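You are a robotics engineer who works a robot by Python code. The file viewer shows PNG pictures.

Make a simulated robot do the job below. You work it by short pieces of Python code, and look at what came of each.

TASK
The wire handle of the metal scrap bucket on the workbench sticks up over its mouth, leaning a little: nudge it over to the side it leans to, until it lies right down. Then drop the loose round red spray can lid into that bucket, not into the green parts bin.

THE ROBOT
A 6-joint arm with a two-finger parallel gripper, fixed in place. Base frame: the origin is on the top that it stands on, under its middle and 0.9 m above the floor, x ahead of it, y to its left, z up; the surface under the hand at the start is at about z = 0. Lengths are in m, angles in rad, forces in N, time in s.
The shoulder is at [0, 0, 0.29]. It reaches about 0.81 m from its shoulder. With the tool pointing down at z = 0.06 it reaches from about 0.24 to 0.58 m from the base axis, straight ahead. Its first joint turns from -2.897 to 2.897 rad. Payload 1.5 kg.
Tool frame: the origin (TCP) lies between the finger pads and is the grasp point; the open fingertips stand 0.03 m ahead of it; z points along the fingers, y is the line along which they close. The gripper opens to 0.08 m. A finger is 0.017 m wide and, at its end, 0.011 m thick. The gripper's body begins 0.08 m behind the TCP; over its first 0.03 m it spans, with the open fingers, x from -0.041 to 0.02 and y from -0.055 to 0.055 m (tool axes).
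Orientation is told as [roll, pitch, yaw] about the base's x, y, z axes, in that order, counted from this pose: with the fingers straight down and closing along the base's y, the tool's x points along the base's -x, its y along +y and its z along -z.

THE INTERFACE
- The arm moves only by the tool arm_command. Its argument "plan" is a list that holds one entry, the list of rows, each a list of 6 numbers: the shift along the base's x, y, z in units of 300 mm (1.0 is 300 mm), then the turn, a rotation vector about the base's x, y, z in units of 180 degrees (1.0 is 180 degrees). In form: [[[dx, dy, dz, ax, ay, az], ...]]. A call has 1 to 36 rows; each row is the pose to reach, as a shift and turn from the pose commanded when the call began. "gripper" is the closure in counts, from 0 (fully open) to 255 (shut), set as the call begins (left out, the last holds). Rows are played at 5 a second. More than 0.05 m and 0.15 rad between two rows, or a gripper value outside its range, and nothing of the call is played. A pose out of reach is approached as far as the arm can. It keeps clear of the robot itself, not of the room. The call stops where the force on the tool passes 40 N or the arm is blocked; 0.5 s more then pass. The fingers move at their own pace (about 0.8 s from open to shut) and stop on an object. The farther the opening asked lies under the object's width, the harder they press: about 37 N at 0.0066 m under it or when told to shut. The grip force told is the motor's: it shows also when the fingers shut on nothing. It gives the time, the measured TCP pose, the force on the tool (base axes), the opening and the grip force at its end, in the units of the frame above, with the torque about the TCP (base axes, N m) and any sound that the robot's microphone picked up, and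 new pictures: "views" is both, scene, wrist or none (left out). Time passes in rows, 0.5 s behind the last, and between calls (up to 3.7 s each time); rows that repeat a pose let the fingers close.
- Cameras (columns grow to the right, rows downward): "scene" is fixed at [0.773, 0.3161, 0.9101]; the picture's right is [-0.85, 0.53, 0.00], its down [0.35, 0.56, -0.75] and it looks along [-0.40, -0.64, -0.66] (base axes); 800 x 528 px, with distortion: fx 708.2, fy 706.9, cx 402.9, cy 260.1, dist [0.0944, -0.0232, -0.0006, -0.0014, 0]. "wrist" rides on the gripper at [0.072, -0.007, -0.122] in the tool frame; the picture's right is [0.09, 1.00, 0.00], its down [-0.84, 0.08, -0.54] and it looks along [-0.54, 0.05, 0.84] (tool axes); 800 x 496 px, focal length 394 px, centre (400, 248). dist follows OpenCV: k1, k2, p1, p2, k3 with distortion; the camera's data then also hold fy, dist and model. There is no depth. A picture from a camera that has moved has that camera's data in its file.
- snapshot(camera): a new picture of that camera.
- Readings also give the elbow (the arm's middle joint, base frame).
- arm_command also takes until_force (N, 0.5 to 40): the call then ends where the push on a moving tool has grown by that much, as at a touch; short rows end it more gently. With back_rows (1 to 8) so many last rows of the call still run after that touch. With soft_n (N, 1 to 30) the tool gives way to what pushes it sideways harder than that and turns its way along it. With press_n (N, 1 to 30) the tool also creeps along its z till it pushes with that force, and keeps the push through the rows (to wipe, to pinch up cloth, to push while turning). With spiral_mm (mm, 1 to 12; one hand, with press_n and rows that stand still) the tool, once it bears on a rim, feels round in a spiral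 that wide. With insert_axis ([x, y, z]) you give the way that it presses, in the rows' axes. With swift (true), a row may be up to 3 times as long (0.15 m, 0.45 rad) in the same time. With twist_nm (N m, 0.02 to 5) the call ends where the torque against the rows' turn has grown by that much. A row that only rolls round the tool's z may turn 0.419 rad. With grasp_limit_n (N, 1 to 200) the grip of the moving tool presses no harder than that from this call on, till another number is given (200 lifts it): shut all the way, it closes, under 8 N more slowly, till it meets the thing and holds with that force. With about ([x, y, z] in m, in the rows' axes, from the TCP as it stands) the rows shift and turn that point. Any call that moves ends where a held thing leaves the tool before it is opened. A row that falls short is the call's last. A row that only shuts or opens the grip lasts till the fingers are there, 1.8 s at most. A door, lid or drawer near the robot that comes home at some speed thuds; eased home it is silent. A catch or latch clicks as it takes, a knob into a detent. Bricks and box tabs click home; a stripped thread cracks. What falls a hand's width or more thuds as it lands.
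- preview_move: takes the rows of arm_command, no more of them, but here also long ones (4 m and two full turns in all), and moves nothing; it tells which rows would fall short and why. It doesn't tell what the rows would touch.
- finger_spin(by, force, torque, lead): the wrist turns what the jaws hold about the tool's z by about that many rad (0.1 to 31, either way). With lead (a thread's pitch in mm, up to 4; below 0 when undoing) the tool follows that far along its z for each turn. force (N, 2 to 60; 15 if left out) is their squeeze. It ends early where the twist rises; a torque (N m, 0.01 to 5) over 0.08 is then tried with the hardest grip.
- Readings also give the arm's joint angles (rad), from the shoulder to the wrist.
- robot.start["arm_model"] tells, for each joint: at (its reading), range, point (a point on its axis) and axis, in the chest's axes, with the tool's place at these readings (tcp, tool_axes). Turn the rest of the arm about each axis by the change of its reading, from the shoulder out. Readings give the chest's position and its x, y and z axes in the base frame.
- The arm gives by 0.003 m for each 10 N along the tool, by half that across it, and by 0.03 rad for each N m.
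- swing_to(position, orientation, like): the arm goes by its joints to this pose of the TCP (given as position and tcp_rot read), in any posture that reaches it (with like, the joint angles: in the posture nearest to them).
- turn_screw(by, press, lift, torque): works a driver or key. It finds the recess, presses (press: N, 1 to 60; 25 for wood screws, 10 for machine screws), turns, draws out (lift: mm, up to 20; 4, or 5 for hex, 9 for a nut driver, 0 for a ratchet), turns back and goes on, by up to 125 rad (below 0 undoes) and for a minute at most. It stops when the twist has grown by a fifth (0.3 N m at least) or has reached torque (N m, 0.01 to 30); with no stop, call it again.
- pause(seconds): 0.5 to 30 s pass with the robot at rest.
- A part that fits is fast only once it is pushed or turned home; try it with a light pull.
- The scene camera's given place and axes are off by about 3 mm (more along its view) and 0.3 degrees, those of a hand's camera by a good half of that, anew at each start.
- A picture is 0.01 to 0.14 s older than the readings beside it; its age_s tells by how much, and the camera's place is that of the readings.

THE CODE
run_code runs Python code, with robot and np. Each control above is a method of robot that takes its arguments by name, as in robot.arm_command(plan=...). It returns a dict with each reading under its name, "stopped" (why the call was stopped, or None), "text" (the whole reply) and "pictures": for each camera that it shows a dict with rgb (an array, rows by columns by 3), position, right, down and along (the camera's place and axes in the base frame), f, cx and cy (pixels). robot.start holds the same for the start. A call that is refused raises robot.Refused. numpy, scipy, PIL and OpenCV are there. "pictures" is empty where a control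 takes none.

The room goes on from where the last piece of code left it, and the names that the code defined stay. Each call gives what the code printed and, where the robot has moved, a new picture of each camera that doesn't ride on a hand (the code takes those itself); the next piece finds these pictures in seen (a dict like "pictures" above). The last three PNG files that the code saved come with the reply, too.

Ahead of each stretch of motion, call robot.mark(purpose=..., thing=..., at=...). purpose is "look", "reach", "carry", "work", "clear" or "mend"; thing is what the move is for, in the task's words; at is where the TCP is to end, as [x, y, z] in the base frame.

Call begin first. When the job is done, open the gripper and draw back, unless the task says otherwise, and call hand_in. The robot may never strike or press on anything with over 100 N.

Request:
begin()

```text
The code runs in /workdir/runs/start0.
clock: 0.0
position: [0.262, -0.1233, 0.4948]
tcp_rot: [0.0, 0.0, 0.0]
contact_force: [-0.7, 0.3, 0.4]
torque: [0.05, -0.02, 0.02]
finger_gap: 0.08
grip_force: 0.1
joint angles: [0.438, 0.035, 0.0, 1.161, -1.012, 2.534, -1.45]
elbow: [0.0395, -0.0168, 0.5883]
chest position: [0.0002, 0.0006, 0.2906]
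chest axes: [[1.0, 0.0004, 0.0], [-0.0004, 1.0, 0.0], [0.0, 0.0, 1.0]]
at 0 s; pictures: scene
```

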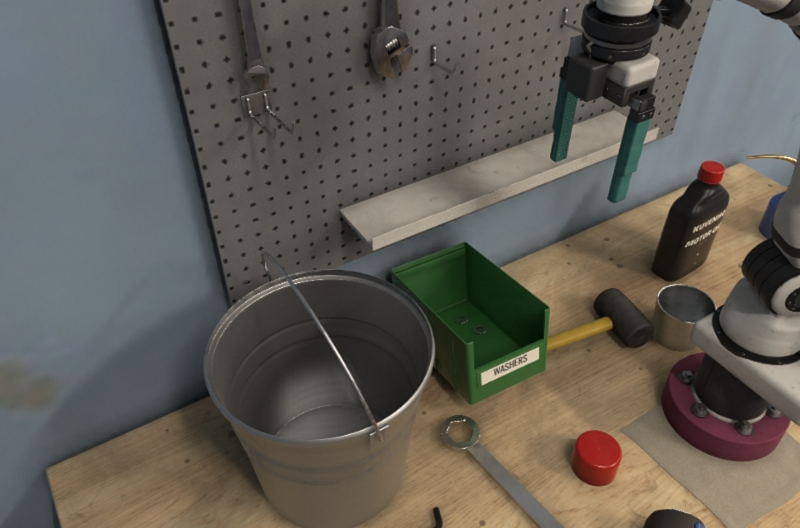

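```python
from PIL import Image
import cv2, json
print(robot.start.keys())
print(robot.start['arm_model'])
s=robot.snapshot(camera='scene'); w=robot.snapshot(camera='wrist')
print(s['text']); print(w['text'])
S=s['pictures']['scene']; W=w['pictures']['wrist']
for P in (S,W):
    print({k:v for k,v in P.items() if k!='rgb'})
Image.fromarray(W['rgb']).save('w0.png')
Image.fromarray(S['rgb']).save('s0.png')
Image.fromarray(S['rgb'][220:528,180:480]).resize((1200,1232),Image.BICUBIC).save('s0c.png')
```

```text
dict_keys(['stopped', 'text', 'clock', 'position', 'tcp_rot', 'contact_force', 'torque', 'finger_gap', 'grip_force', 'joint angles', 'elbow', 'chest position', 'chest axes', 'pictures', 'arm_model'])
{'at': [0.43878, 0.03543, 0.0, 1.16047, -1.01159, 2.53422, -1.45002], 'range': [[-2.86234, 2.86234], [-1.46608, 2.05949], [0.0, 0.0], [0.03491, 2.56563], [-2.86234, 2.86234], [-2.86234, 2.86234], [-3.00197, 3.00197]], 'point': [[0.0, 0.0, -0.1], [0.0, 0.0, 0.0], [0.0029, -0.0014, 0.09], [0.0368, -0.0173, 0.2988], [0.1023, -0.048, 0.3595], [0.2627, -0.1233, 0.4292], [0.2627, -0.1233, 0.3592]], 'axis': [[0.0, 0.0, -1.0], [0.4249, 0.9052, 0.0], [0.0, 0.0, 0.0], [0.4249, 0.9052, 0.0], [0.8424, -0.3954, 0.3662], [0.8599, 0.1039, -0.4999], [0.0004, -0.0007, -1.0]], 'slides': [False, False, False, False, False, False, False], 'tcp': [0.2628, -0.1234, 0.2042], 'tool_axes': [[-1.0, 0.0, -0.0004], [0.0, 1.0, -0.0007], [0.0004, -0.0007, -1.0]]}
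taken
taken
{'position': array([0.773 , 0.3161, 0.9101]), 'right': array([-0.8475,  0.5308,  0.    ]), 'down': array([ 0.3499,  0.5587, -0.7519]), 'along': array([-0.3991, -0.6373, -0.6593]), 'f': 708.2, 'cx': 402.9, 'cy': 260.1, 'fy': 706.9, 'dist': array([ 0.0944, -0.0232, -0.0006, -0.0014,  0.    ]), 'model': 'radial', 'age_s': 0.1}
{'position': array([ 0.1904, -0.1298,  0.6174]), 'right': array([-0.0934,  0.9956,  0.0011]), 'down': array([0.837 , 0.078 , 0.5415]), 'along': array([ 0.539 ,  0.0516, -0.8407]), 'f': 393.6, 'cx': 400.0, 'cy': 248.0, 'age_s': 0.031}
at 0 s; pictures: w0.png, s0.png, s0c.png
```

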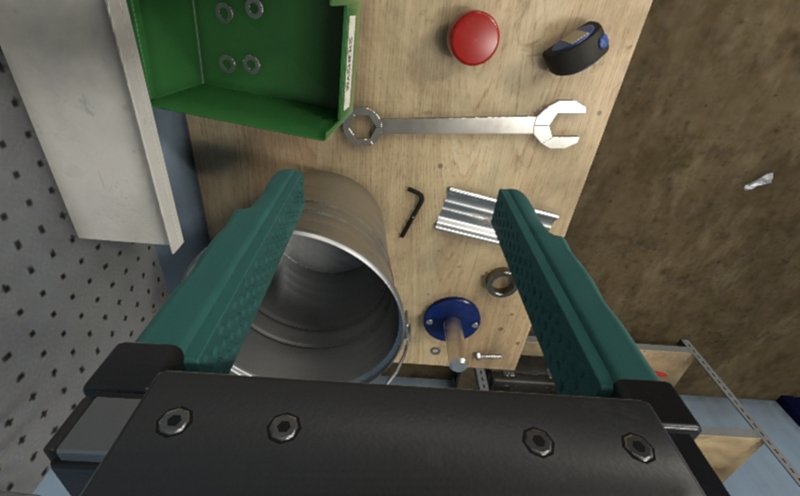

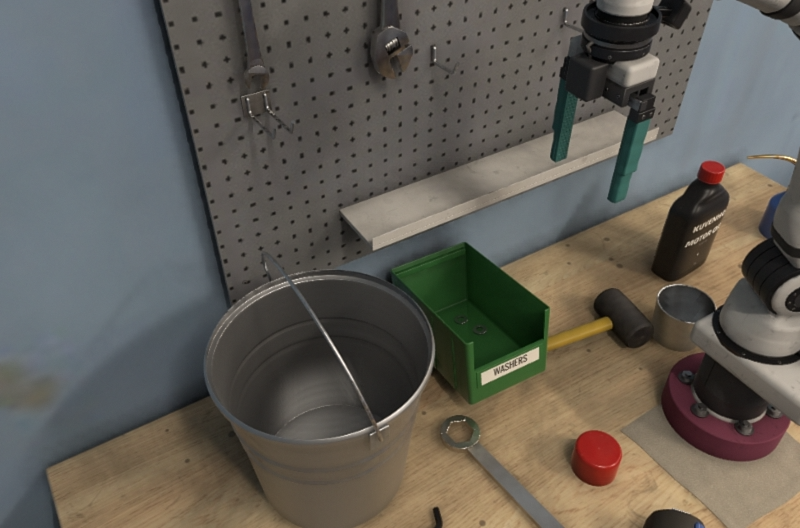

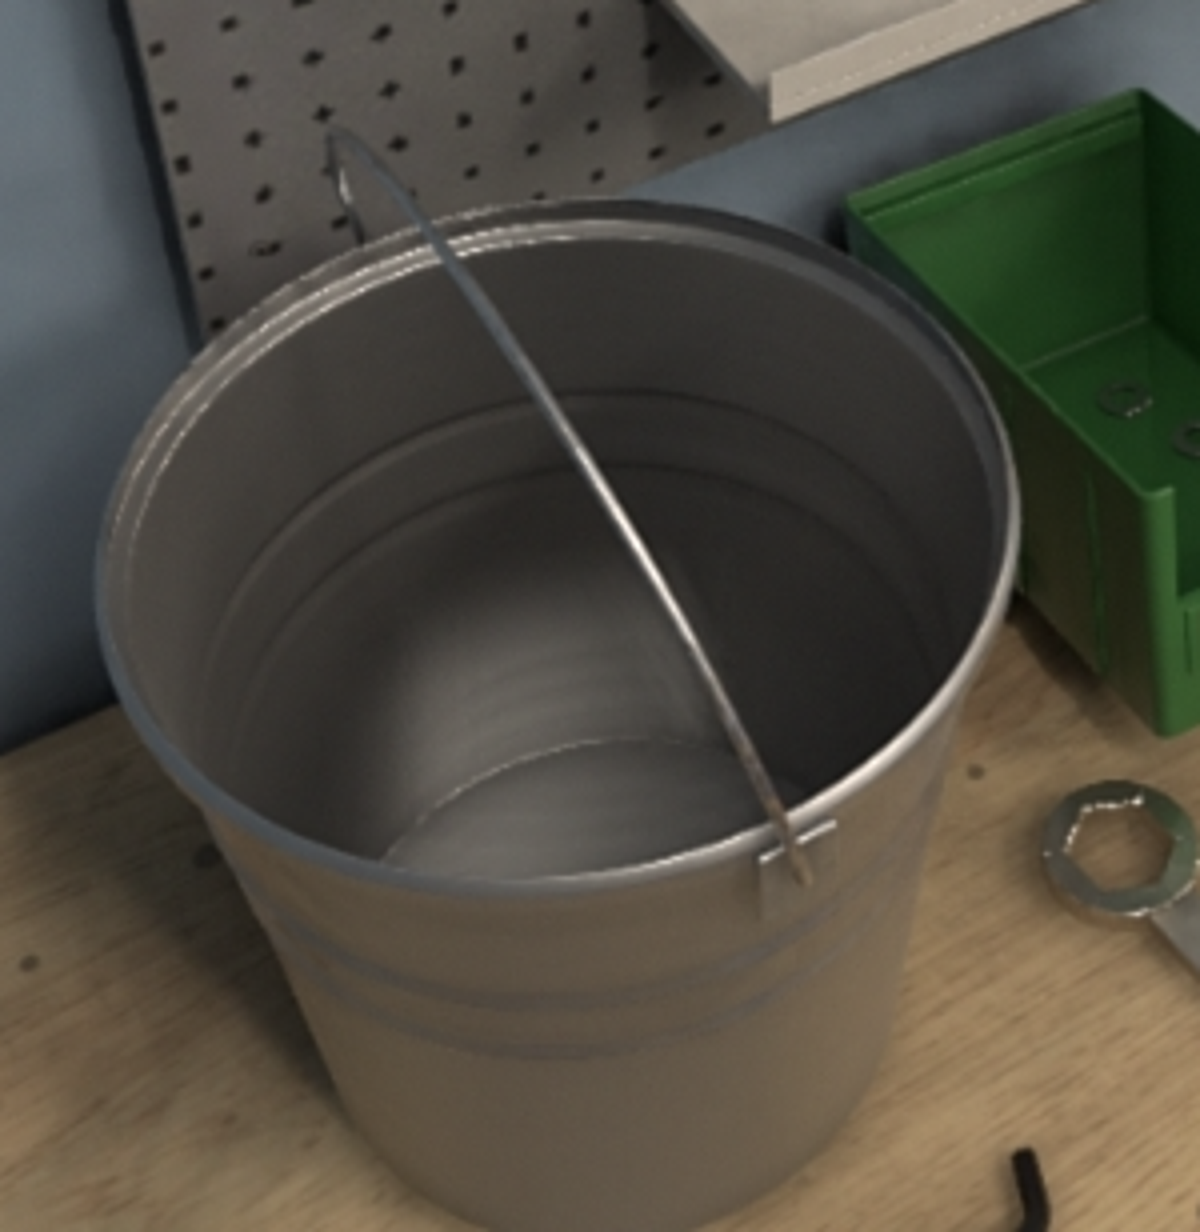

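```python
def proj(P,X):
    X=np.atleast_2d(X).astype(float)-P['position']
    x=X@P['right']; y=X@P['down']; z=X@P['along']
    x=x/z;y=y/z
    if 'dist' in P:
        k1,k2,p1,p2,k3=P['dist']; r2=x*x+y*y
        k=1+k1*r2+k2*r2**2+k3*r2**3
        x,y=x*k+2*p1*x*y+p2*(r2+2*x*x), y*k+p1*(r2+2*y*y)+2*p2*x*y
    return np.c_[P['f']*x+P['cx'],P.get('fy',P['f'])*y+P['cy']]
def ray(P,uv):
    uv=np.atleast_2d(uv).astype(float)
    K=np.array([[P['f'],0,P['cx']],[0,P.get('fy',P['f']),P['cy']],[0,0,1]])
    n=cv2.undistortPoints(uv.reshape(-1,1,2),K,P.get('dist',np.zeros(5))).reshape(-1,2)
    d=n[:,:1]*P['right']+n[:,1:]*P['down']+P['along']
    return d/np.linalg.norm(d,axis=1,keepdims=True)
def onz(P,uv,z):
    d=ray(P,uv); t=(z-P['position'][2])/d[:,2]
    return P['position']+d*t[:,None]
def tri(*a):
    A=np.zeros((3,3));b=np.zeros(3)
    for P,uv in a:
        d=ray(P,uv)[0];M=np.eye(3)-np.outer(d,d);A+=M;b+=M@P['position']
    X=np.linalg.solve(A,b)
    return X,[np.round(proj(P,X)[0]-uv,1) for P,uv in a]
def crop(P,x0,y0,x1,y1,s,name,curves=(),grid=True):
    im=cv2.resize(P['rgb'][y0:y1,x0:x1],None,fx=s,fy=s,interpolation=cv2.INTER_CUBIC).copy()
    if grid:
        for x in range((x0+19)//20*20,x1,20):
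            X=int((x-x0+.5)*s); cv2.line(im,(X,0),(X,8),(255,255,0),1); cv2.putText(im,str(x),(X-12,20),0,.4,(255,255,0))
        for y in range((y0+19)//20*20,y1,20):
            Y=int((y-y0+.5)*s); cv2.line(im,(0,Y),(8,Y),(255,255,0),1); cv2.putText(im,str(y),(10,Y+4),0,.4,(255,255,0))
    for X,col in curves:
        for u,v in proj(P,X):
            if abs(u)<5000 and abs(v)<5000: cv2.circle(im,(int((u-x0+.5)*s),int((v-y0+.5)*s)),1,col,-1)
    Image.fromarray(im).save(name)
print(tri((S,(598,448)),(W,(475,37))))
print(tri((S,(460,430)),(W,(362,126))))
print(tri((S,(381,440)),(W,(408,326))))
crop(W,170,150,450,400,4,'a.png')
crop(S,240,235,400,455,5,'b.png')
```

```text
(array([ 0.22862634, -0.03092988,  0.0459419 ]), [array([1.8, 0.4]), array([-1.7,  1.2])])
(array([ 0.36365729, -0.17267368,  0.01668294]), [array([1.4, 0.7]), array([-1.3,  0.8])])
(array([ 0.54945695, -0.08557024,  0.24315007]), [array([0.3, 0.2]), array([-0.2,  0.1])])
at 0 s; pictures: a.png, b.png
```

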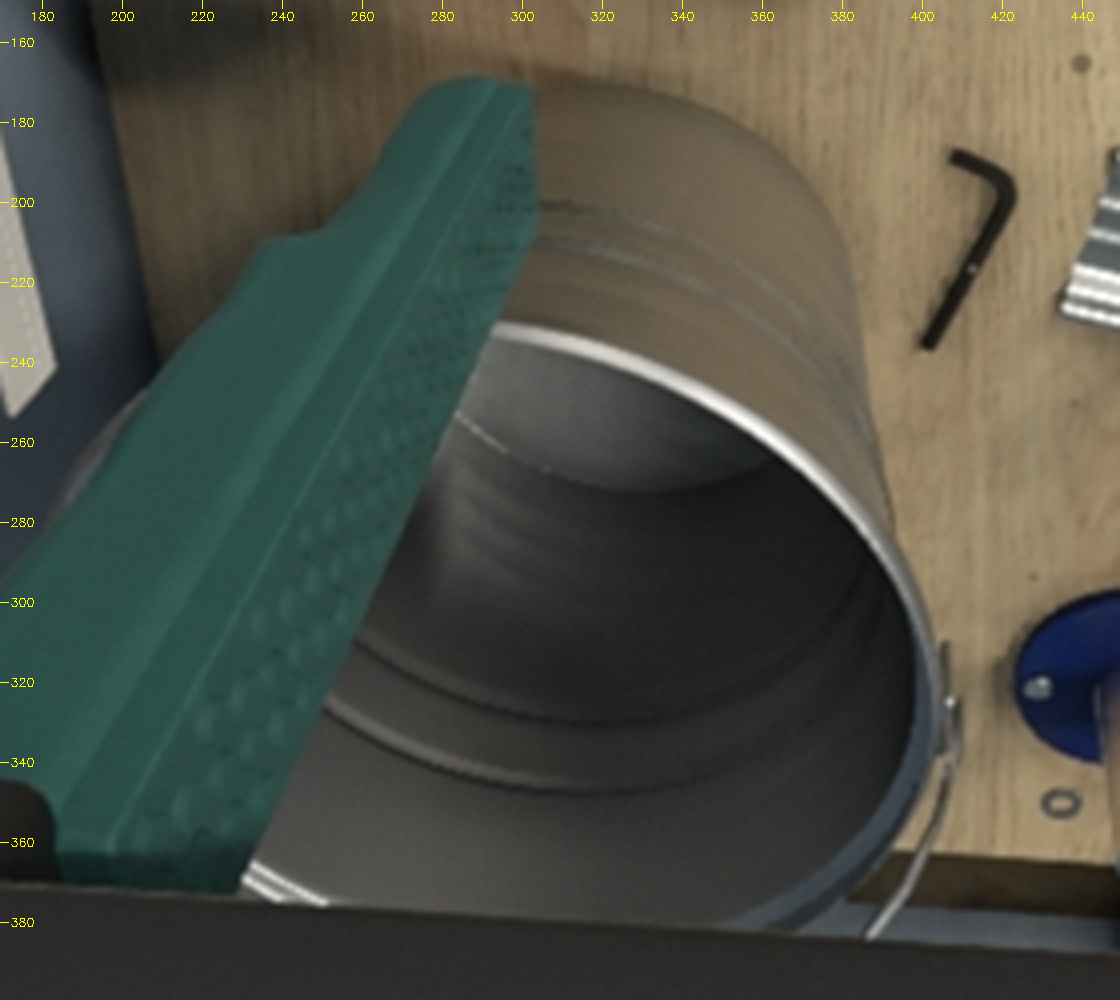

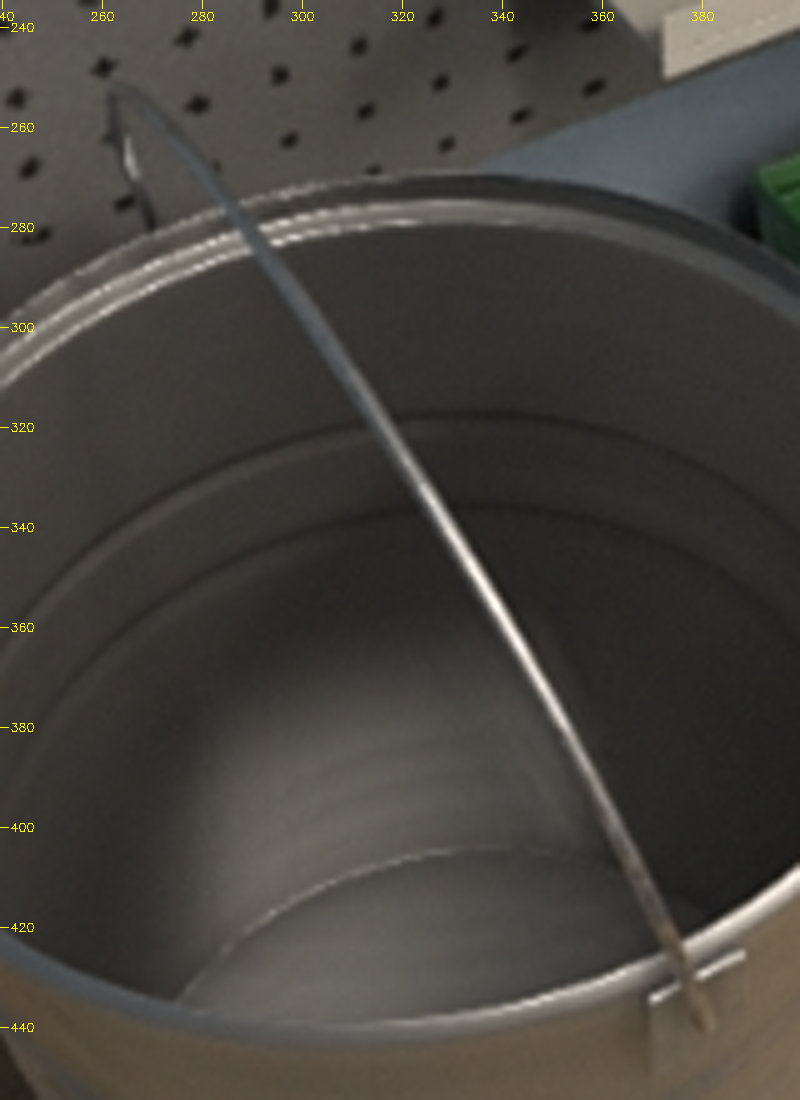

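```python
from scipy.optimize import least_squares
def c4(p): return [(180+x/4-.5,220+y/4-.5) for x,y in p]
rimS=c4([(103,580),(130,480),(215,360),(330,275),(480,220),(600,207),(720,220),(850,272),(950,355),(1005,460),(1010,540),(975,650),(900,745),(820,805),(700,858),(550,888),(400,878),(280,838),(180,765),(120,670)])
def cw(p): return [(170+x/4-.5,150+y/4-.5) for x,y in p]
rimW=cw([(500,330),(600,352),(700,395),(800,460),(880,545),(925,640),(930,720),(900,810),(840,875),(780,915),(100,450),(70,490)])
def cb(p): return [(240+x/5-.5,235+y/5-.5) for x,y in p]
hS=cb([(706,1028),(690,980),(660,915),(620,840),(565,725),(500,615),(430,497),(350,380),(290,295),(235,215),(190,155),(150,108),(122,88),(113,105),(128,160),(142,200),(151,228)])
hW=cw([(955,730),(950,770),(935,825),(910,880),(875,932)])
def circ(c,r,n=720):
    t=np.linspace(0,2*np.pi,n); return np.c_[c[0]+r*np.cos(t),c[1]+r*np.sin(t),np.full(n,c[2])]
def dcurve(P,X,pts):
    q=proj(P,X); a=q[:-1];b=q[1:];out=[]
    for p in np.array(pts):
        ab=b-a;t=np.clip(((p-a)*ab).sum(1)/((ab*ab).sum(1)+1e-12),0,1);d=p-(a+t[:,None]*ab);i=np.argmin((d*d).sum(1))
        out.append(np.linalg.norm(d[i])*np.sign(ab[i,0]*d[i,1]-ab[i,1]*d[i,0]))
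    return np.array(out)
f=lambda p:np.r_[dcurve(S,circ(p[:3],p[3]),rimS),dcurve(W,circ(p[:3],p[3]),rimW)]
r=least_squares(f,[.54,-.21,.26,.125],x_scale=.01);print(r.x,np.round(r.fun,1)); rim=r.x
def handle(p,th=None,n=300):
    cx,cy,cz,yaw,lean,R,H=p[:7]
    if th is not None: lean=th
    a=np.array([-np.sin(yaw),np.cos(yaw),0]); nn=np.array([np.cos(yaw),np.sin(yaw),0])
    u=np.cos(lean)*np.array([0,0,1])+np.sin(lean)*nn
    t=np.linspace(0,np.pi,n)
    return np.array([cx,cy,cz])+R*np.cos(t)[:,None]*a+H*np.sin(t)[:,None]*u
def g(q):
    p=np.r_[rim[:2],q]; X=handle(p)
    return np.r_[dcurve(S,X,hS),dcurve(W,X,hW),proj(S,X[0])[0]-hS[0],proj(W,X[0])[0]-(408,326)]
r=least_squares(g,[.243,-.2,.3,.135,.135],x_scale=.01);print(r.x,np.round(r.fun,1)); hp=np.r_[rim[:2],r.x]
print(np.degrees(hp[3:5]))
cs=[(circ(rim[:3],rim[3],120),(255,0,0)),(handle(hp,n=60),(0,255,0))]
crop(S,190,235,450,460,4,'b.png',cs);crop(W,170,150,450,450,4,'a.png',cs)
```

```text
[ 0.54796225 -0.23132864  0.25696986  0.13597521] [ 1.2 -0.3 -0.5  0.3  1.   1.1  0.9 -0.1 -0.2  0.2 -0.2 -0.7 -0.9 -1.
 -1.2 -0.5 -0.2  0.4  0.6  0.8  0.5  0.6  0.2  0.6  1.3  1.8  1.3  0.3
 -1.6 -2.3 -1.6 -1.5]
[ 0.24333448 -0.00668549  0.20776059  0.1464734   0.14613305] [-1.1 -0.2 -0.1 -0.4  0.9  0.6  0.8 -0.2 -0.7 -0.3 -0.2  0.1 -0.4 -0.4
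  0.1  0.6  1.3 -0.1 -0.3 -0.4 -0.5 -0.3  1.3  0.3  0.4 -0. ]
[-0.38305032 11.90380486]
at 0 s; pictures: b.png, a.png
```

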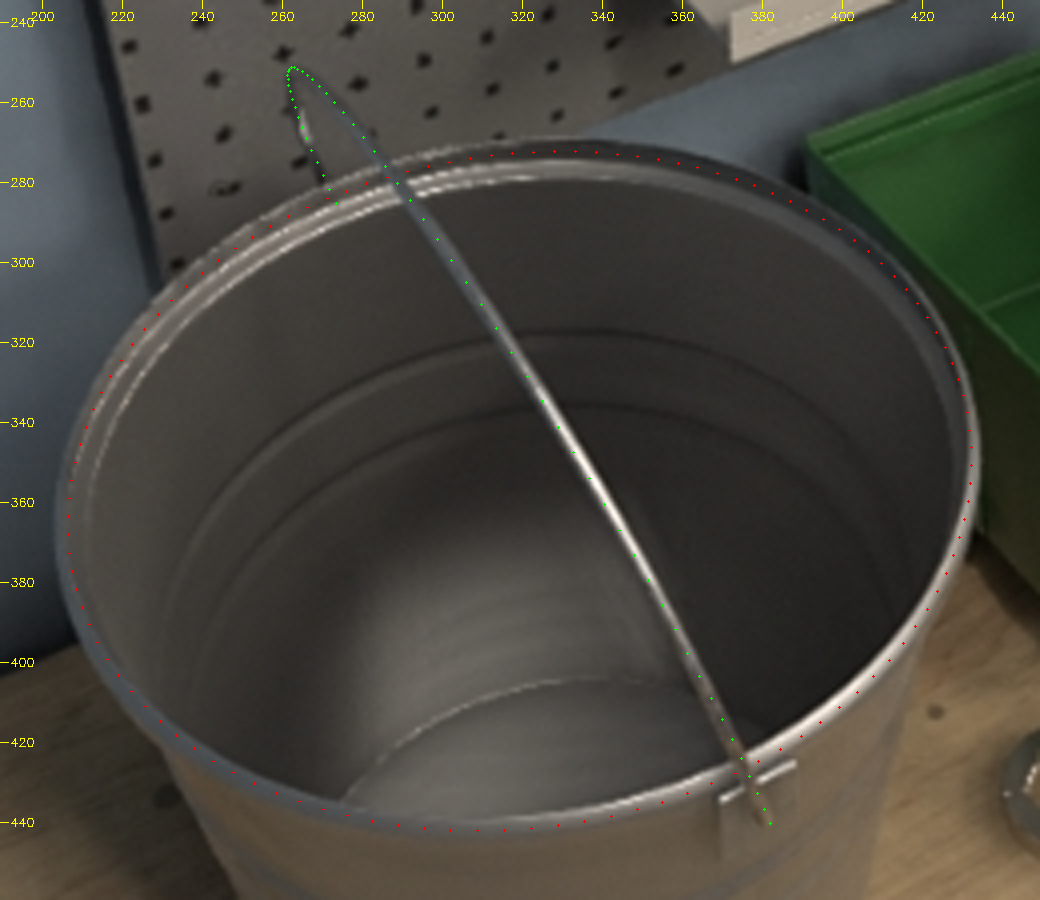

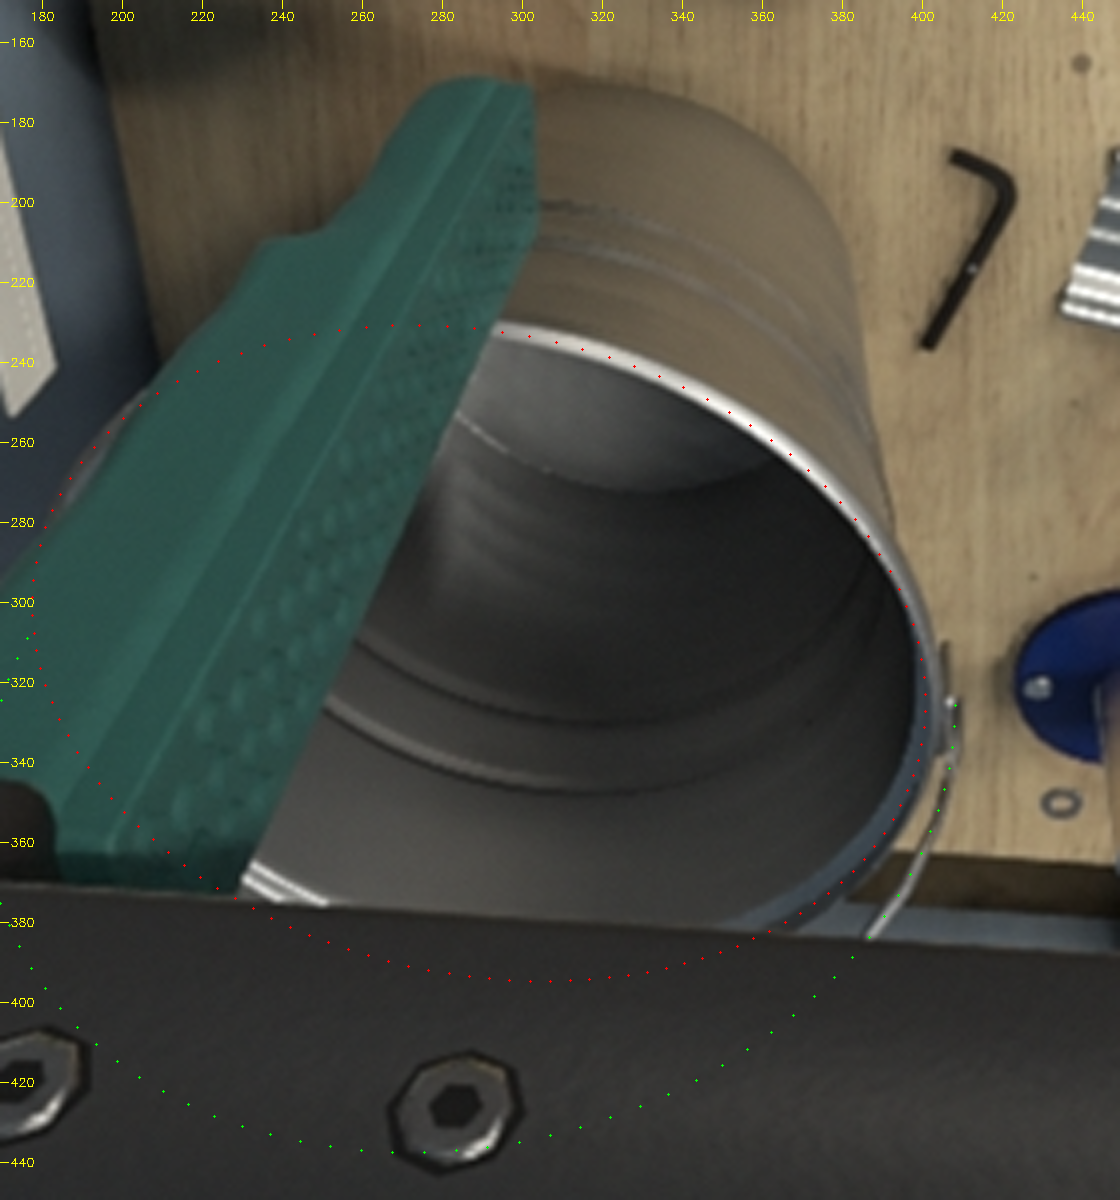

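```python
from scipy.spatial.transform import Rotation as Ro, Slerp
print('shelf corner',tri((S,(372,243)),(W,(173,252))), tri((S,(340,210)),(W,(78,237))))
R0=np.diag([-1.,1,-1])
def ori(tilt,yaw=0,roll=0):  # world rotation from the down pose; tilt>0: fingers point ahead
    return Ro.from_euler('z',yaw,degrees=True)*Ro.from_euler('y',-tilt,degrees=True)*Ro.from_euler('z',roll,degrees=True)
def axes(R): return R.as_matrix()@R0
cur=[np.array(robot.start['position']),Ro.identity()]
def rows(poses):
    return [[list(map(float,np.r_[(p-cur[0])/.3,(R*cur[1].inv()).as_rotvec()/np.pi])) for p,R in poses]]
def wirept(th,y):
    rho=hp[6]*np.sqrt(1-((y-hp[1])/hp[5])**2); th=np.radians(th)
    return np.array([hp[0]+rho*np.sin(th),y,hp[2]+rho*np.cos(th)])
def pushpose(th,y,tilt,yaw,back=0):
    R=ori(tilt,yaw); return wirept(th,y)-axes(R)[:,2]*(.032+back),R
ps=[pushpose(12,-.21,55,-8,.03)]+[pushpose(t,-.21,55-(t-12)*.1,-8) for t in (12,25,40,55,70,85)]
for p,R in ps: print(np.round(p,3))
print(robot.preview_move(plan=rows(ps))['text'])
am=robot.start['arm_model']
def fk(q):
    T=np.eye(4);pts=[]
    for i in range(7):
        a=np.array(am['axis'][i]);p=np.array(am['point'][i])
        pts.append(T[:3,:3]@p+T[:3,3])
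        M=np.eye(4);M[:3,:3]=Ro.from_rotvec(a*(q[i]-am['at'][i])).as_matrix();M[:3,3]=p-M[:3,:3]@p;T=T@M
    o=np.array([0,0,.2906])
    return T[:3,:3]@am['tcp']+T[:3,3]+o,T[:3,:3]@np.array(am['tool_axes']).T,np.array(pts)+o
idx=[0,1,3,4,5,6];rg=np.array(am['range'])[idx]
def ik(p,R,q0):
    def f(x):
        q=np.zeros(7);q[idx]=x;t,A,_=fk(q);return np.r_[t-p,.2*Ro.from_matrix(A@axes(R).T).as_rotvec()]
    r=least_squares(f,np.clip(np.array(q0)[idx],rg[:,0]+1e-4,rg[:,1]-1e-4),bounds=(rg[:,0],rg[:,1]));q=np.zeros(7);q[idx]=r.x;return q,np.linalg.norm(r.fun)
def line(a,b,n,ease=True):
    sl=Slerp([0,1],Ro.concatenate([a[1],b[1]]));s=np.arange(1,n+1)/n
    if ease: s=.5*s+.5*(3*s*s-2*s**3)
    return [(a[0]+(b[0]-a[0])*t,sl(min(t,1))) for t in s]
q=np.array(am['at'])
for p,R in line(cur,ps[0],10)+ps[1:]:
    q,e=ik(p,R,q);print(np.round(q,2),round(e,4))
```

```text
shelf corner (array([ 0.41932935, -0.32801507,  0.29843903]), [array([-0.4, -0.5]), array([ 0.9, -0.5])]) (array([ 0.41674643, -0.42266715,  0.29056885]), [array([0.2, 0.5]), array([-0.9,  0.3])])
[ 0.528 -0.203  0.42 ]
[ 0.552 -0.206  0.403]
[ 0.584 -0.206  0.393]
[ 0.616 -0.206  0.374]
[ 0.642 -0.207  0.347]
[ 0.66  -0.207  0.314]
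[ 0.669 -0.207  0.277]
every row is in reach
[ 0.45  0.04  0.    1.18 -0.87  2.38 -1.33] 0.0
[ 0.46  0.05  0.    1.2  -0.72  2.19 -1.2 ] 0.0
[ 0.47  0.06  0.    1.24 -0.56  1.98 -1.07] 0.0
[ 0.48  0.07  0.    1.28 -0.41  1.75 -0.96] 0.0
[ 0.48  0.09  0.    1.34 -0.26  1.51 -0.87] 0.0
[ 0.48  0.11  0.    1.39 -0.12  1.28 -0.81] 0.0
[ 0.48  0.15  0.    1.44  0.02  1.06 -0.78] 0.0
[ 0.48  0.19  0.    1.47  0.16  0.86 -0.78] 0.0
[ 0.48  0.23  0.    1.49  0.29  0.71 -0.81] 0.0
[ 0.47  0.26  0.    1.49  0.42  0.6  -0.86] 0.0
[ 0.45  0.35  0.    1.43  0.43  0.57 -0.84] 0.0
[ 0.42  0.47  0.    1.28  0.31  0.61 -0.73] 0.0
[ 0.39  0.6   0.    1.11  0.21  0.66 -0.65] 0.0
[ 0.37  0.73  0.    0.97  0.14  0.69 -0.59] 0.0
[ 0.36  0.84  0.    0.87  0.11  0.7  -0.57] 0.0
[ 0.35  0.91  0.    0.84  0.11  0.68 -0.56] 0.0
at 0 s; pictures: scene
```

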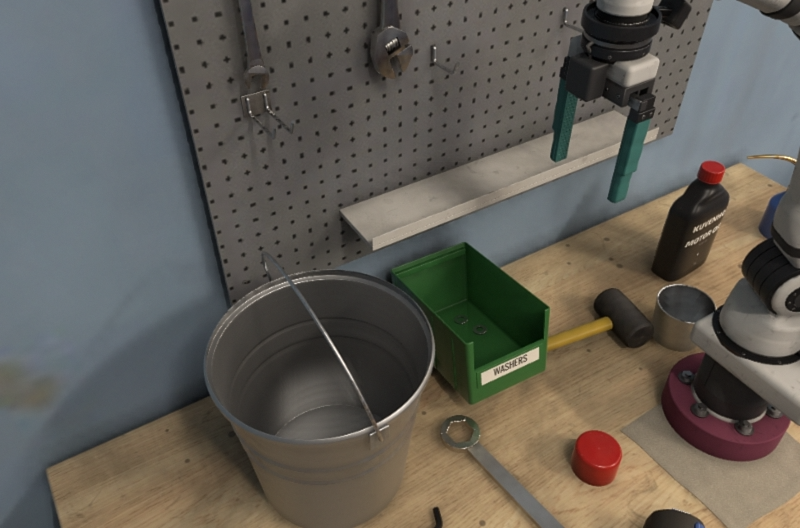

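```python
def go(poses,**k):
    r=robot.arm_command(plan=rows(poses),**k)
    cur[0],cur[1]=poses[-1][0].copy(),poses[-1][1]
    print(r['text']);return r
robot.mark(purpose='reach',thing='wire handle of the metal scrap bucket',at=list(map(float,ps[0][0])))
r=go(line(cur,ps[0],10),gripper=255,views='both')
W1=r['pictures']['wrist'];S1=r['pictures']['scene']
cs=[(circ(rim[:3],rim[3],120),(255,0,0)),(handle(hp,n=60),(0,255,0))]
crop(W1,0,0,800,496,2,'a.png',cs)
crop(S1,230,150,480,400,4,'b.png',cs)
```

```text
clock: 2.5
position: [0.529, -0.2016, 0.4194]
tcp_rot: [-0.003, -0.956, -0.134]
contact_force: [0.5, -0.4, -0.1]
torque: [-0.01, 0.02, 0.0]
finger_gap: 0.0
grip_force: 28.5
joint angles: [0.471, 0.267, 0.0, 1.487, 0.401, 0.611, -0.85]
elbow: [0.0958, -0.0482, 0.5723]
joints allow a turn about the tool's z of: [3.84, -2.094]
chest position: [0.0002, 0.0006, 0.2906]
chest axes: [[1.0, 0.0, 0.0], [0.0, 1.0, 0.0], [0.0, 0.0, 1.0]]
at 2 s; pictures: scene, a.png, b.png
```

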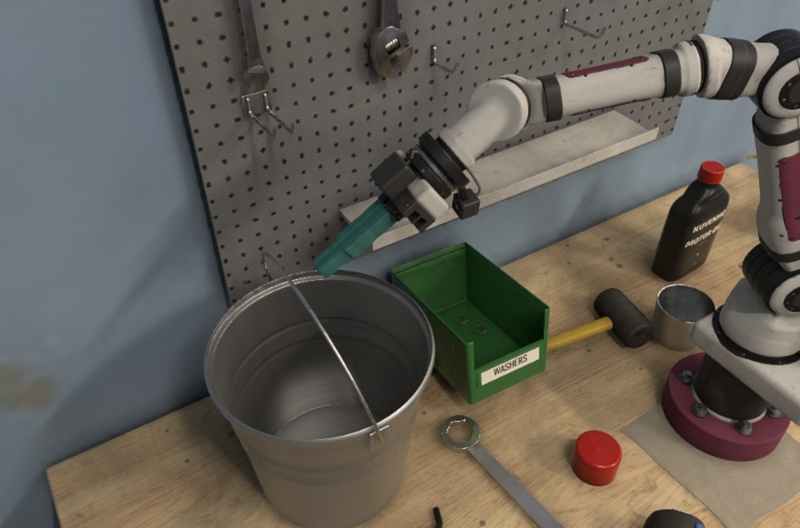

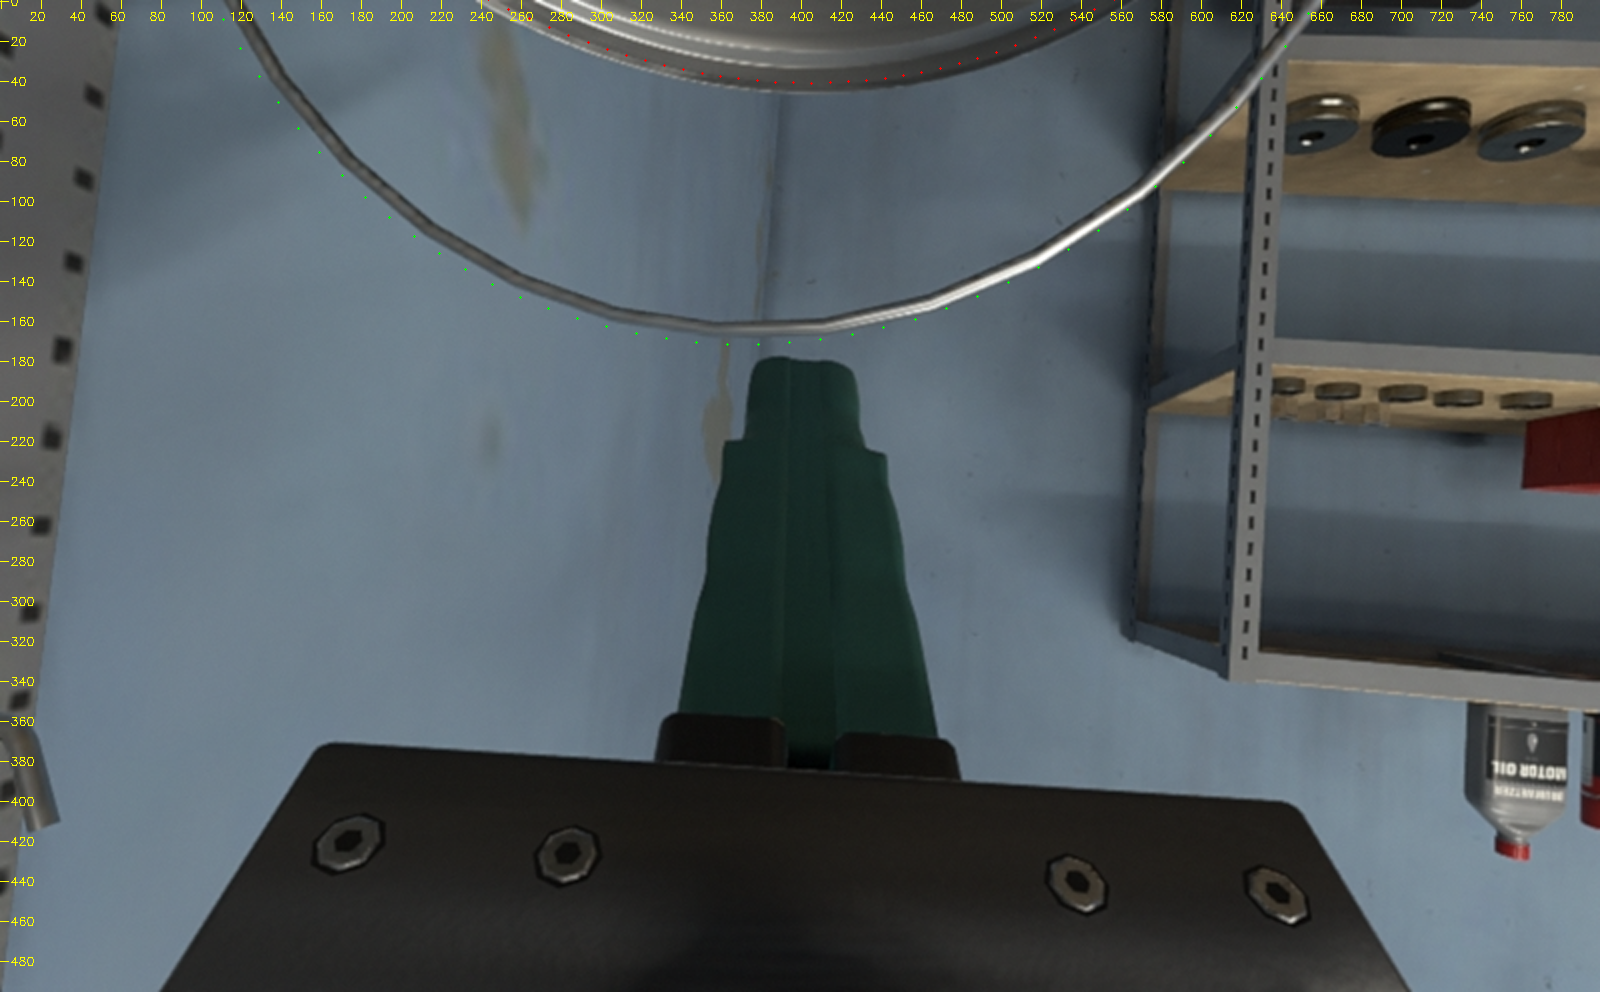

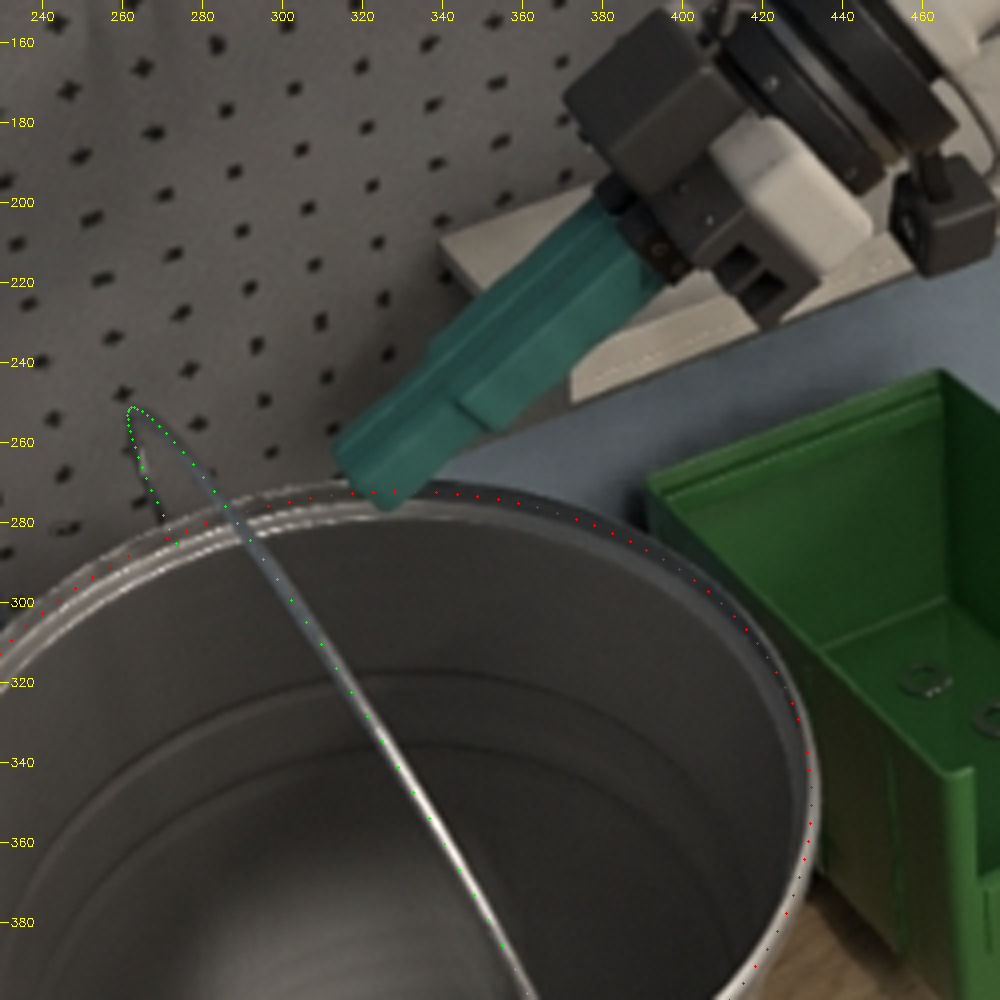

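```python
h1=[(x/2-.5,y/2-.5) for x,y in [(240,12),(280,80),(345,162),(428,229),(515,280),(612,314),(715,329),(825,325),(932,303),(1038,260),(1140,195),(1230,104),(1300,18)]]
r1=[(x/2-.5,y/2-.5) for x,y in [(510,8),(600,49),(700,75),(820,85),(950,68),(1050,35)]]
def g(q):
    p=q[:7]; X=handle(p); C=circ([q[0],q[1],q[7]],q[8])
    return np.r_[dcurve(S,X,hS),dcurve(W,X,hW),proj(S,X[0])[0]-hS[0],proj(W,X[0])[0]-(408,326),.6*dcurve(W1,X,h1),dcurve(S,C,rimS),dcurve(W,C,rimW),.6*dcurve(W1,np.r_[C[540:],C[:180]],r1)]
r=least_squares(g,np.r_[hp,rim[2:]],x_scale=.01);print(r.x,np.round(r.fun,1)); hp=r.x[:7]; rim=np.r_[r.x[:2],r.x[7:]]
print(np.degrees(hp[3:5]), wirept(np.degrees(hp[4]),-.21))
A=axes(Ro.from_euler('xyz',[-0.003, -0.956, -0.134]));t=np.array([0.529, -0.2016, 0.4194])
tip=np.array([t+A@[sx*.0085,sy*.011,.03] for sx in(-1,1) for sy in (-1,1)])
print(proj(S1,tip),proj(W1,tip))
```

```text
[ 0.54831404 -0.23040712  0.24284286 -0.00423971  0.20289027  0.14529773
  0.14335766  0.25756044  0.13580569] [-1.  -0.2 -0.1 -0.4  0.8  0.5  0.7 -0.2 -0.6 -0.1  0.2  0.8  1.6  0.4
 -0.   0.3  0.9 -0.4 -0.6 -0.9 -1.2 -1.3  1.2  0.3  0.2 -0.3  2.1  1.2
  0.   0.5  0.2  0.2  0.5  0.4 -0.3 -0.8 -1.2  0.6  0.3  1.3 -0.1 -0.3
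  0.5  1.2  1.4  1.1  0.1 -0.1  0.2 -0.3 -0.9 -1.2 -1.3 -1.5 -0.8 -0.5
  0.1  0.5  0.8  1.1  1.1  0.5  0.7  1.1  1.4  0.7 -0.4 -2.3 -3.  -0.5
 -0.4 -0.6  0.3  0.2  0.1 -0.2  0.1]
[-0.24291724 11.62475616] [ 0.57691444 -0.21        0.38186815]
[[309.64919326 263.3291215 ]
 [316.42554986 276.05909346]
 [319.41056759 270.44170562]
 [326.26260748 283.10266049]] [[375.20851841 212.27275833]
 [424.89843402 216.38716829]
 [377.55245463 176.10449118]
 [429.99469467 180.67515875]]
at 2 s; pictures: none, as the robot has not moved
```

```python
pp=lambda t:pushpose(t,-.21,55-(t-12)*.15,-8)
path=line(cur,pp(11),3,False)+[pp(t) for t in np.arange(15,48,4)]
robot.mark(purpose='work',thing='wire handle of the metal scrap bucket',at=list(map(float,path[-1][0])))
r=go(path,until_force=5,views='both')
W2=r['pictures']['wrist'];S2=r['pictures']['scene']
cs=[(circ(rim[:3],rim[3],120),(255,0,0)),(handle(hp,np.radians(47),n=60),(0,255,0))]
crop(W2,0,0,800,496,2,'a.png',cs)
crop(S2,160,220,460,528,4,'b.png',cs)
```

```text
clock: 7.7
position: [0.6284, -0.2074, 0.3605]
tcp_rot: [0.004, -0.866, -0.139]
contact_force: [-0.6, 0.2, -0.1]
torque: [0.02, -0.01, -0.02]
finger_gap: 0.0
grip_force: 28.8
joint angles: [0.382, 0.682, 0.0, 0.991, 0.124, 0.745, -0.609]
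elbow: [0.1974, -0.0785, 0.5031]
joints allow a turn about the tool's z of: [3.491, -2.269]
chest position: [0.0002, 0.0006, 0.2906]
chest axes: [[1.0, 0.0, 0.0], [0.0, 1.0, 0.0], [0.0, 0.0, 1.0]]
at 8 s; pictures: scene, a.png, b.png
```

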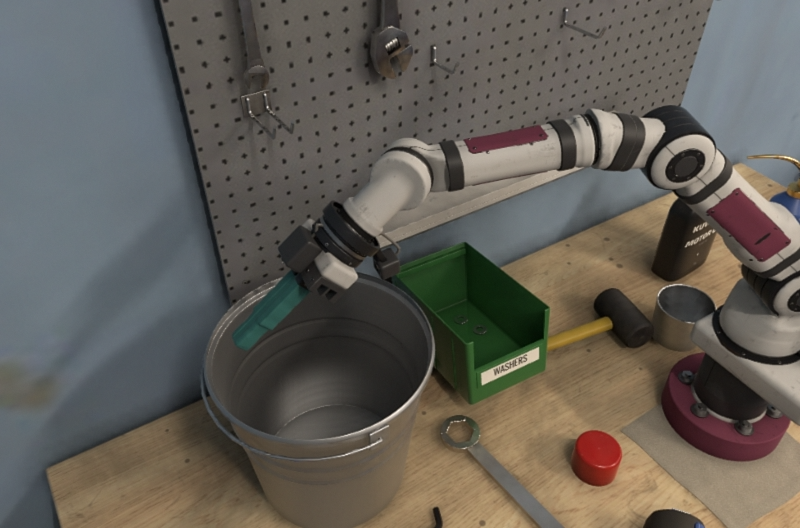

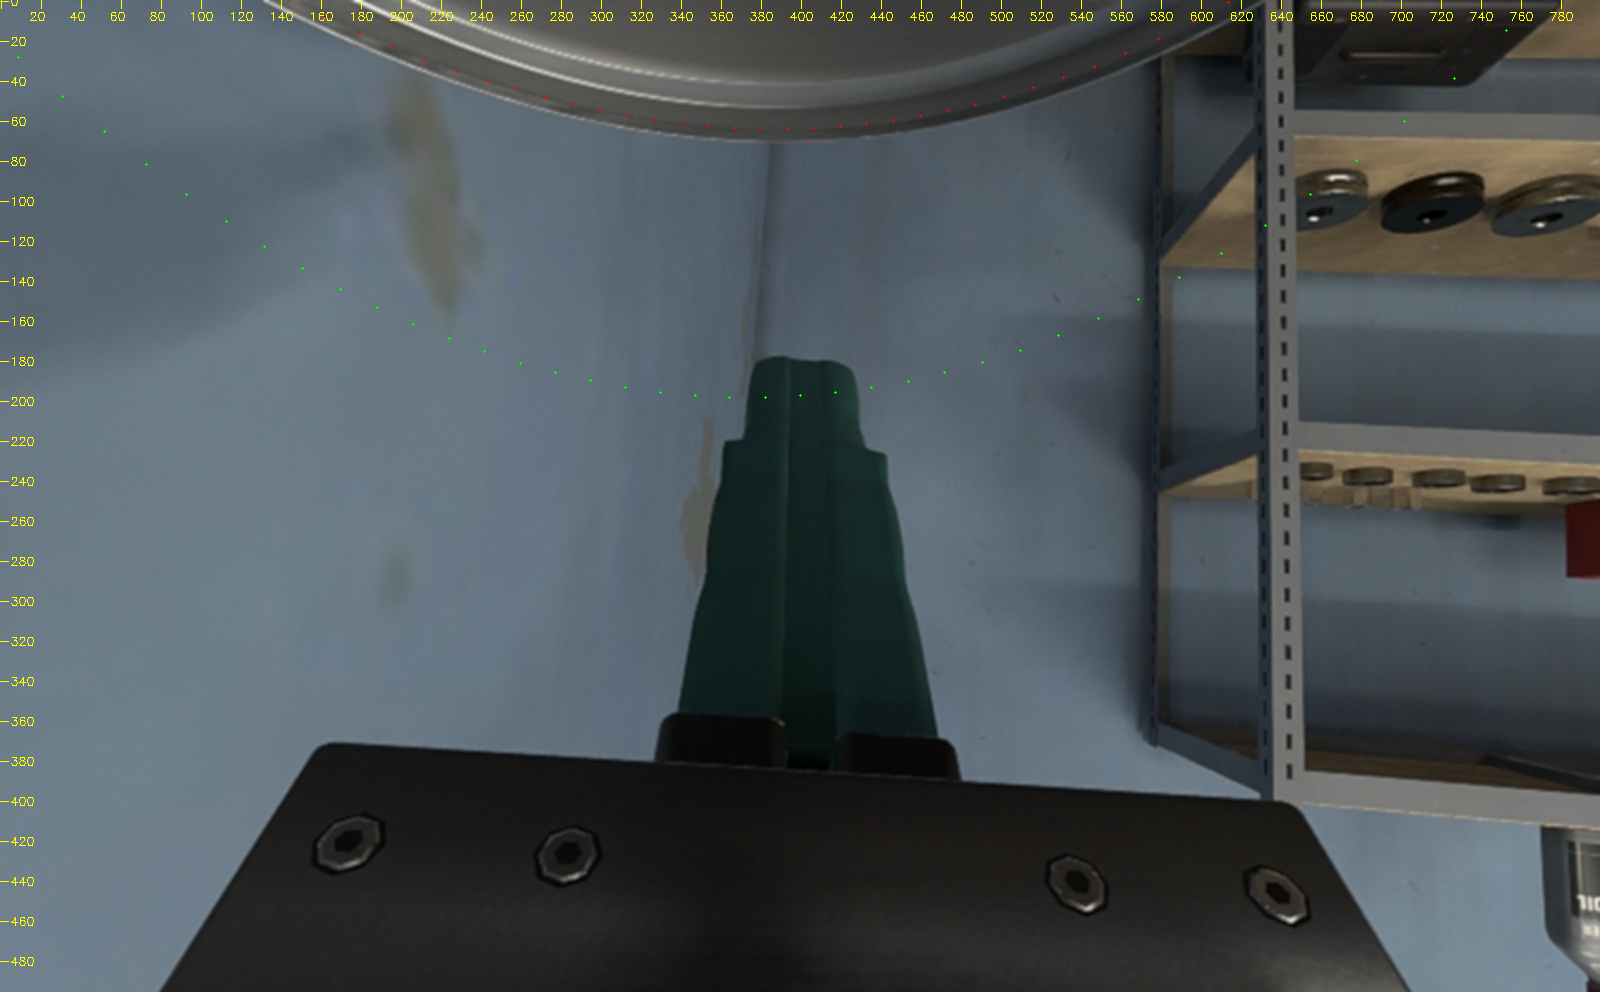

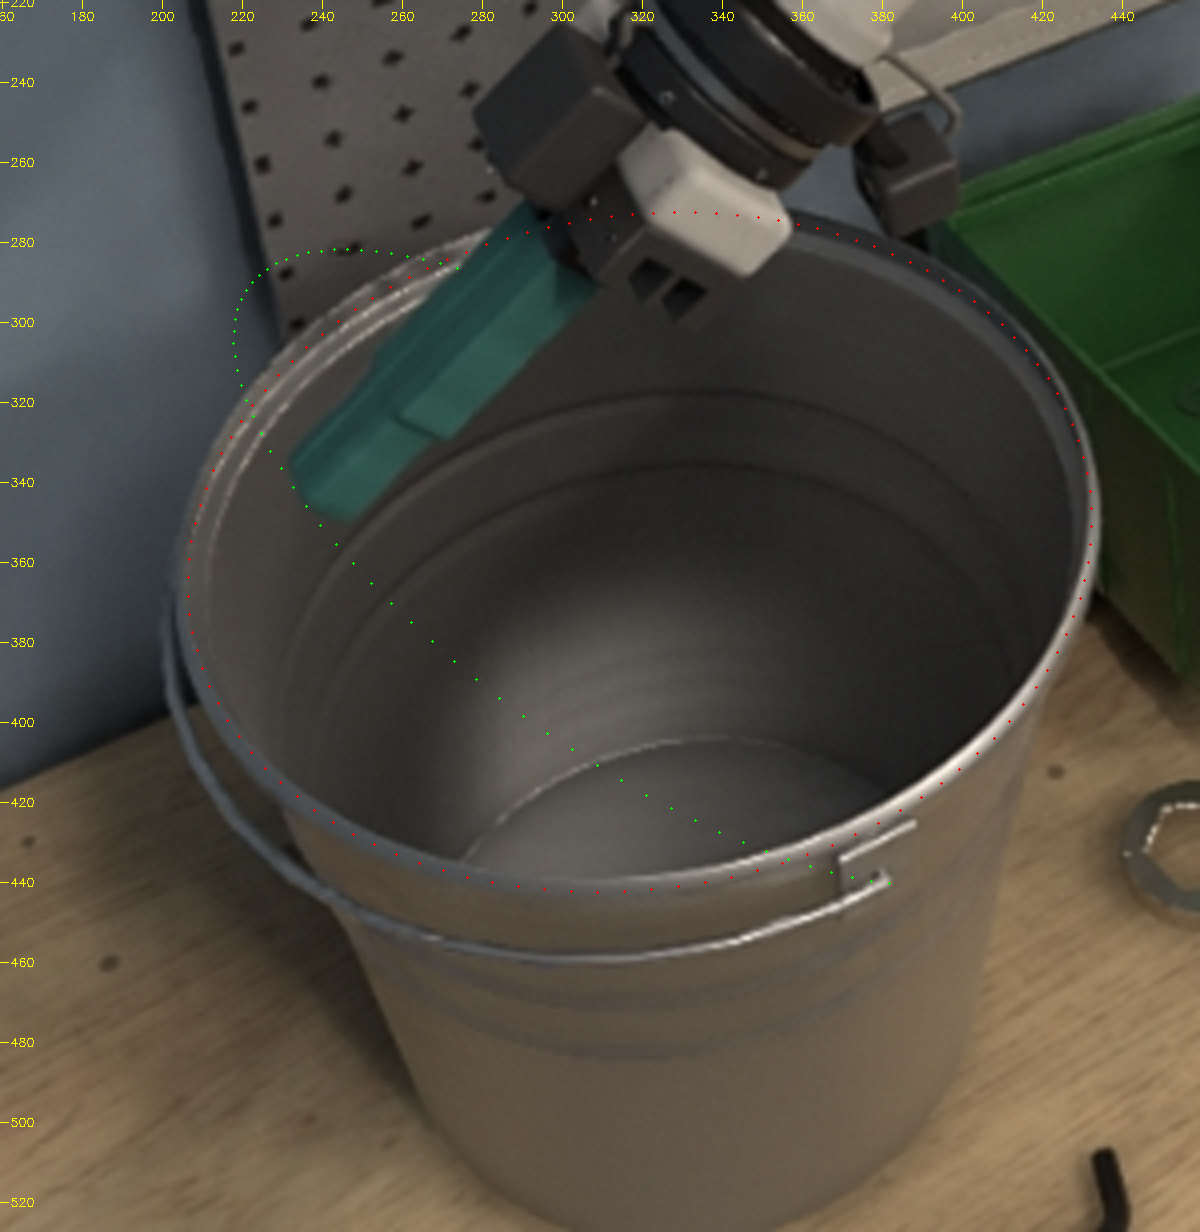

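```python
h2=[(160+x/4-.5,220+y/4-.5) for x,y in [(170,640),(178,720),(230,815),(300,880),(400,930),(500,953),(600,959),(700,948),(800,918)]]
r=least_squares(lambda t:dcurve(S2,handle(hp,t[0]),h2),[1.6]);print(np.degrees(r.x),np.round(r.fun,1))
crop(S2,560,415,640,500,10,'a.png');crop(W,435,0,515,80,10,'b.png');crop(W,320,0,660,260,4,'c.png')
```

```text
[93.15032509] [-1.3 -2.5 -2.  -1.5 -0.6  0.4  0.7  0.9  1.6]
at 8 s; pictures: a.png, b.png, c.png
```

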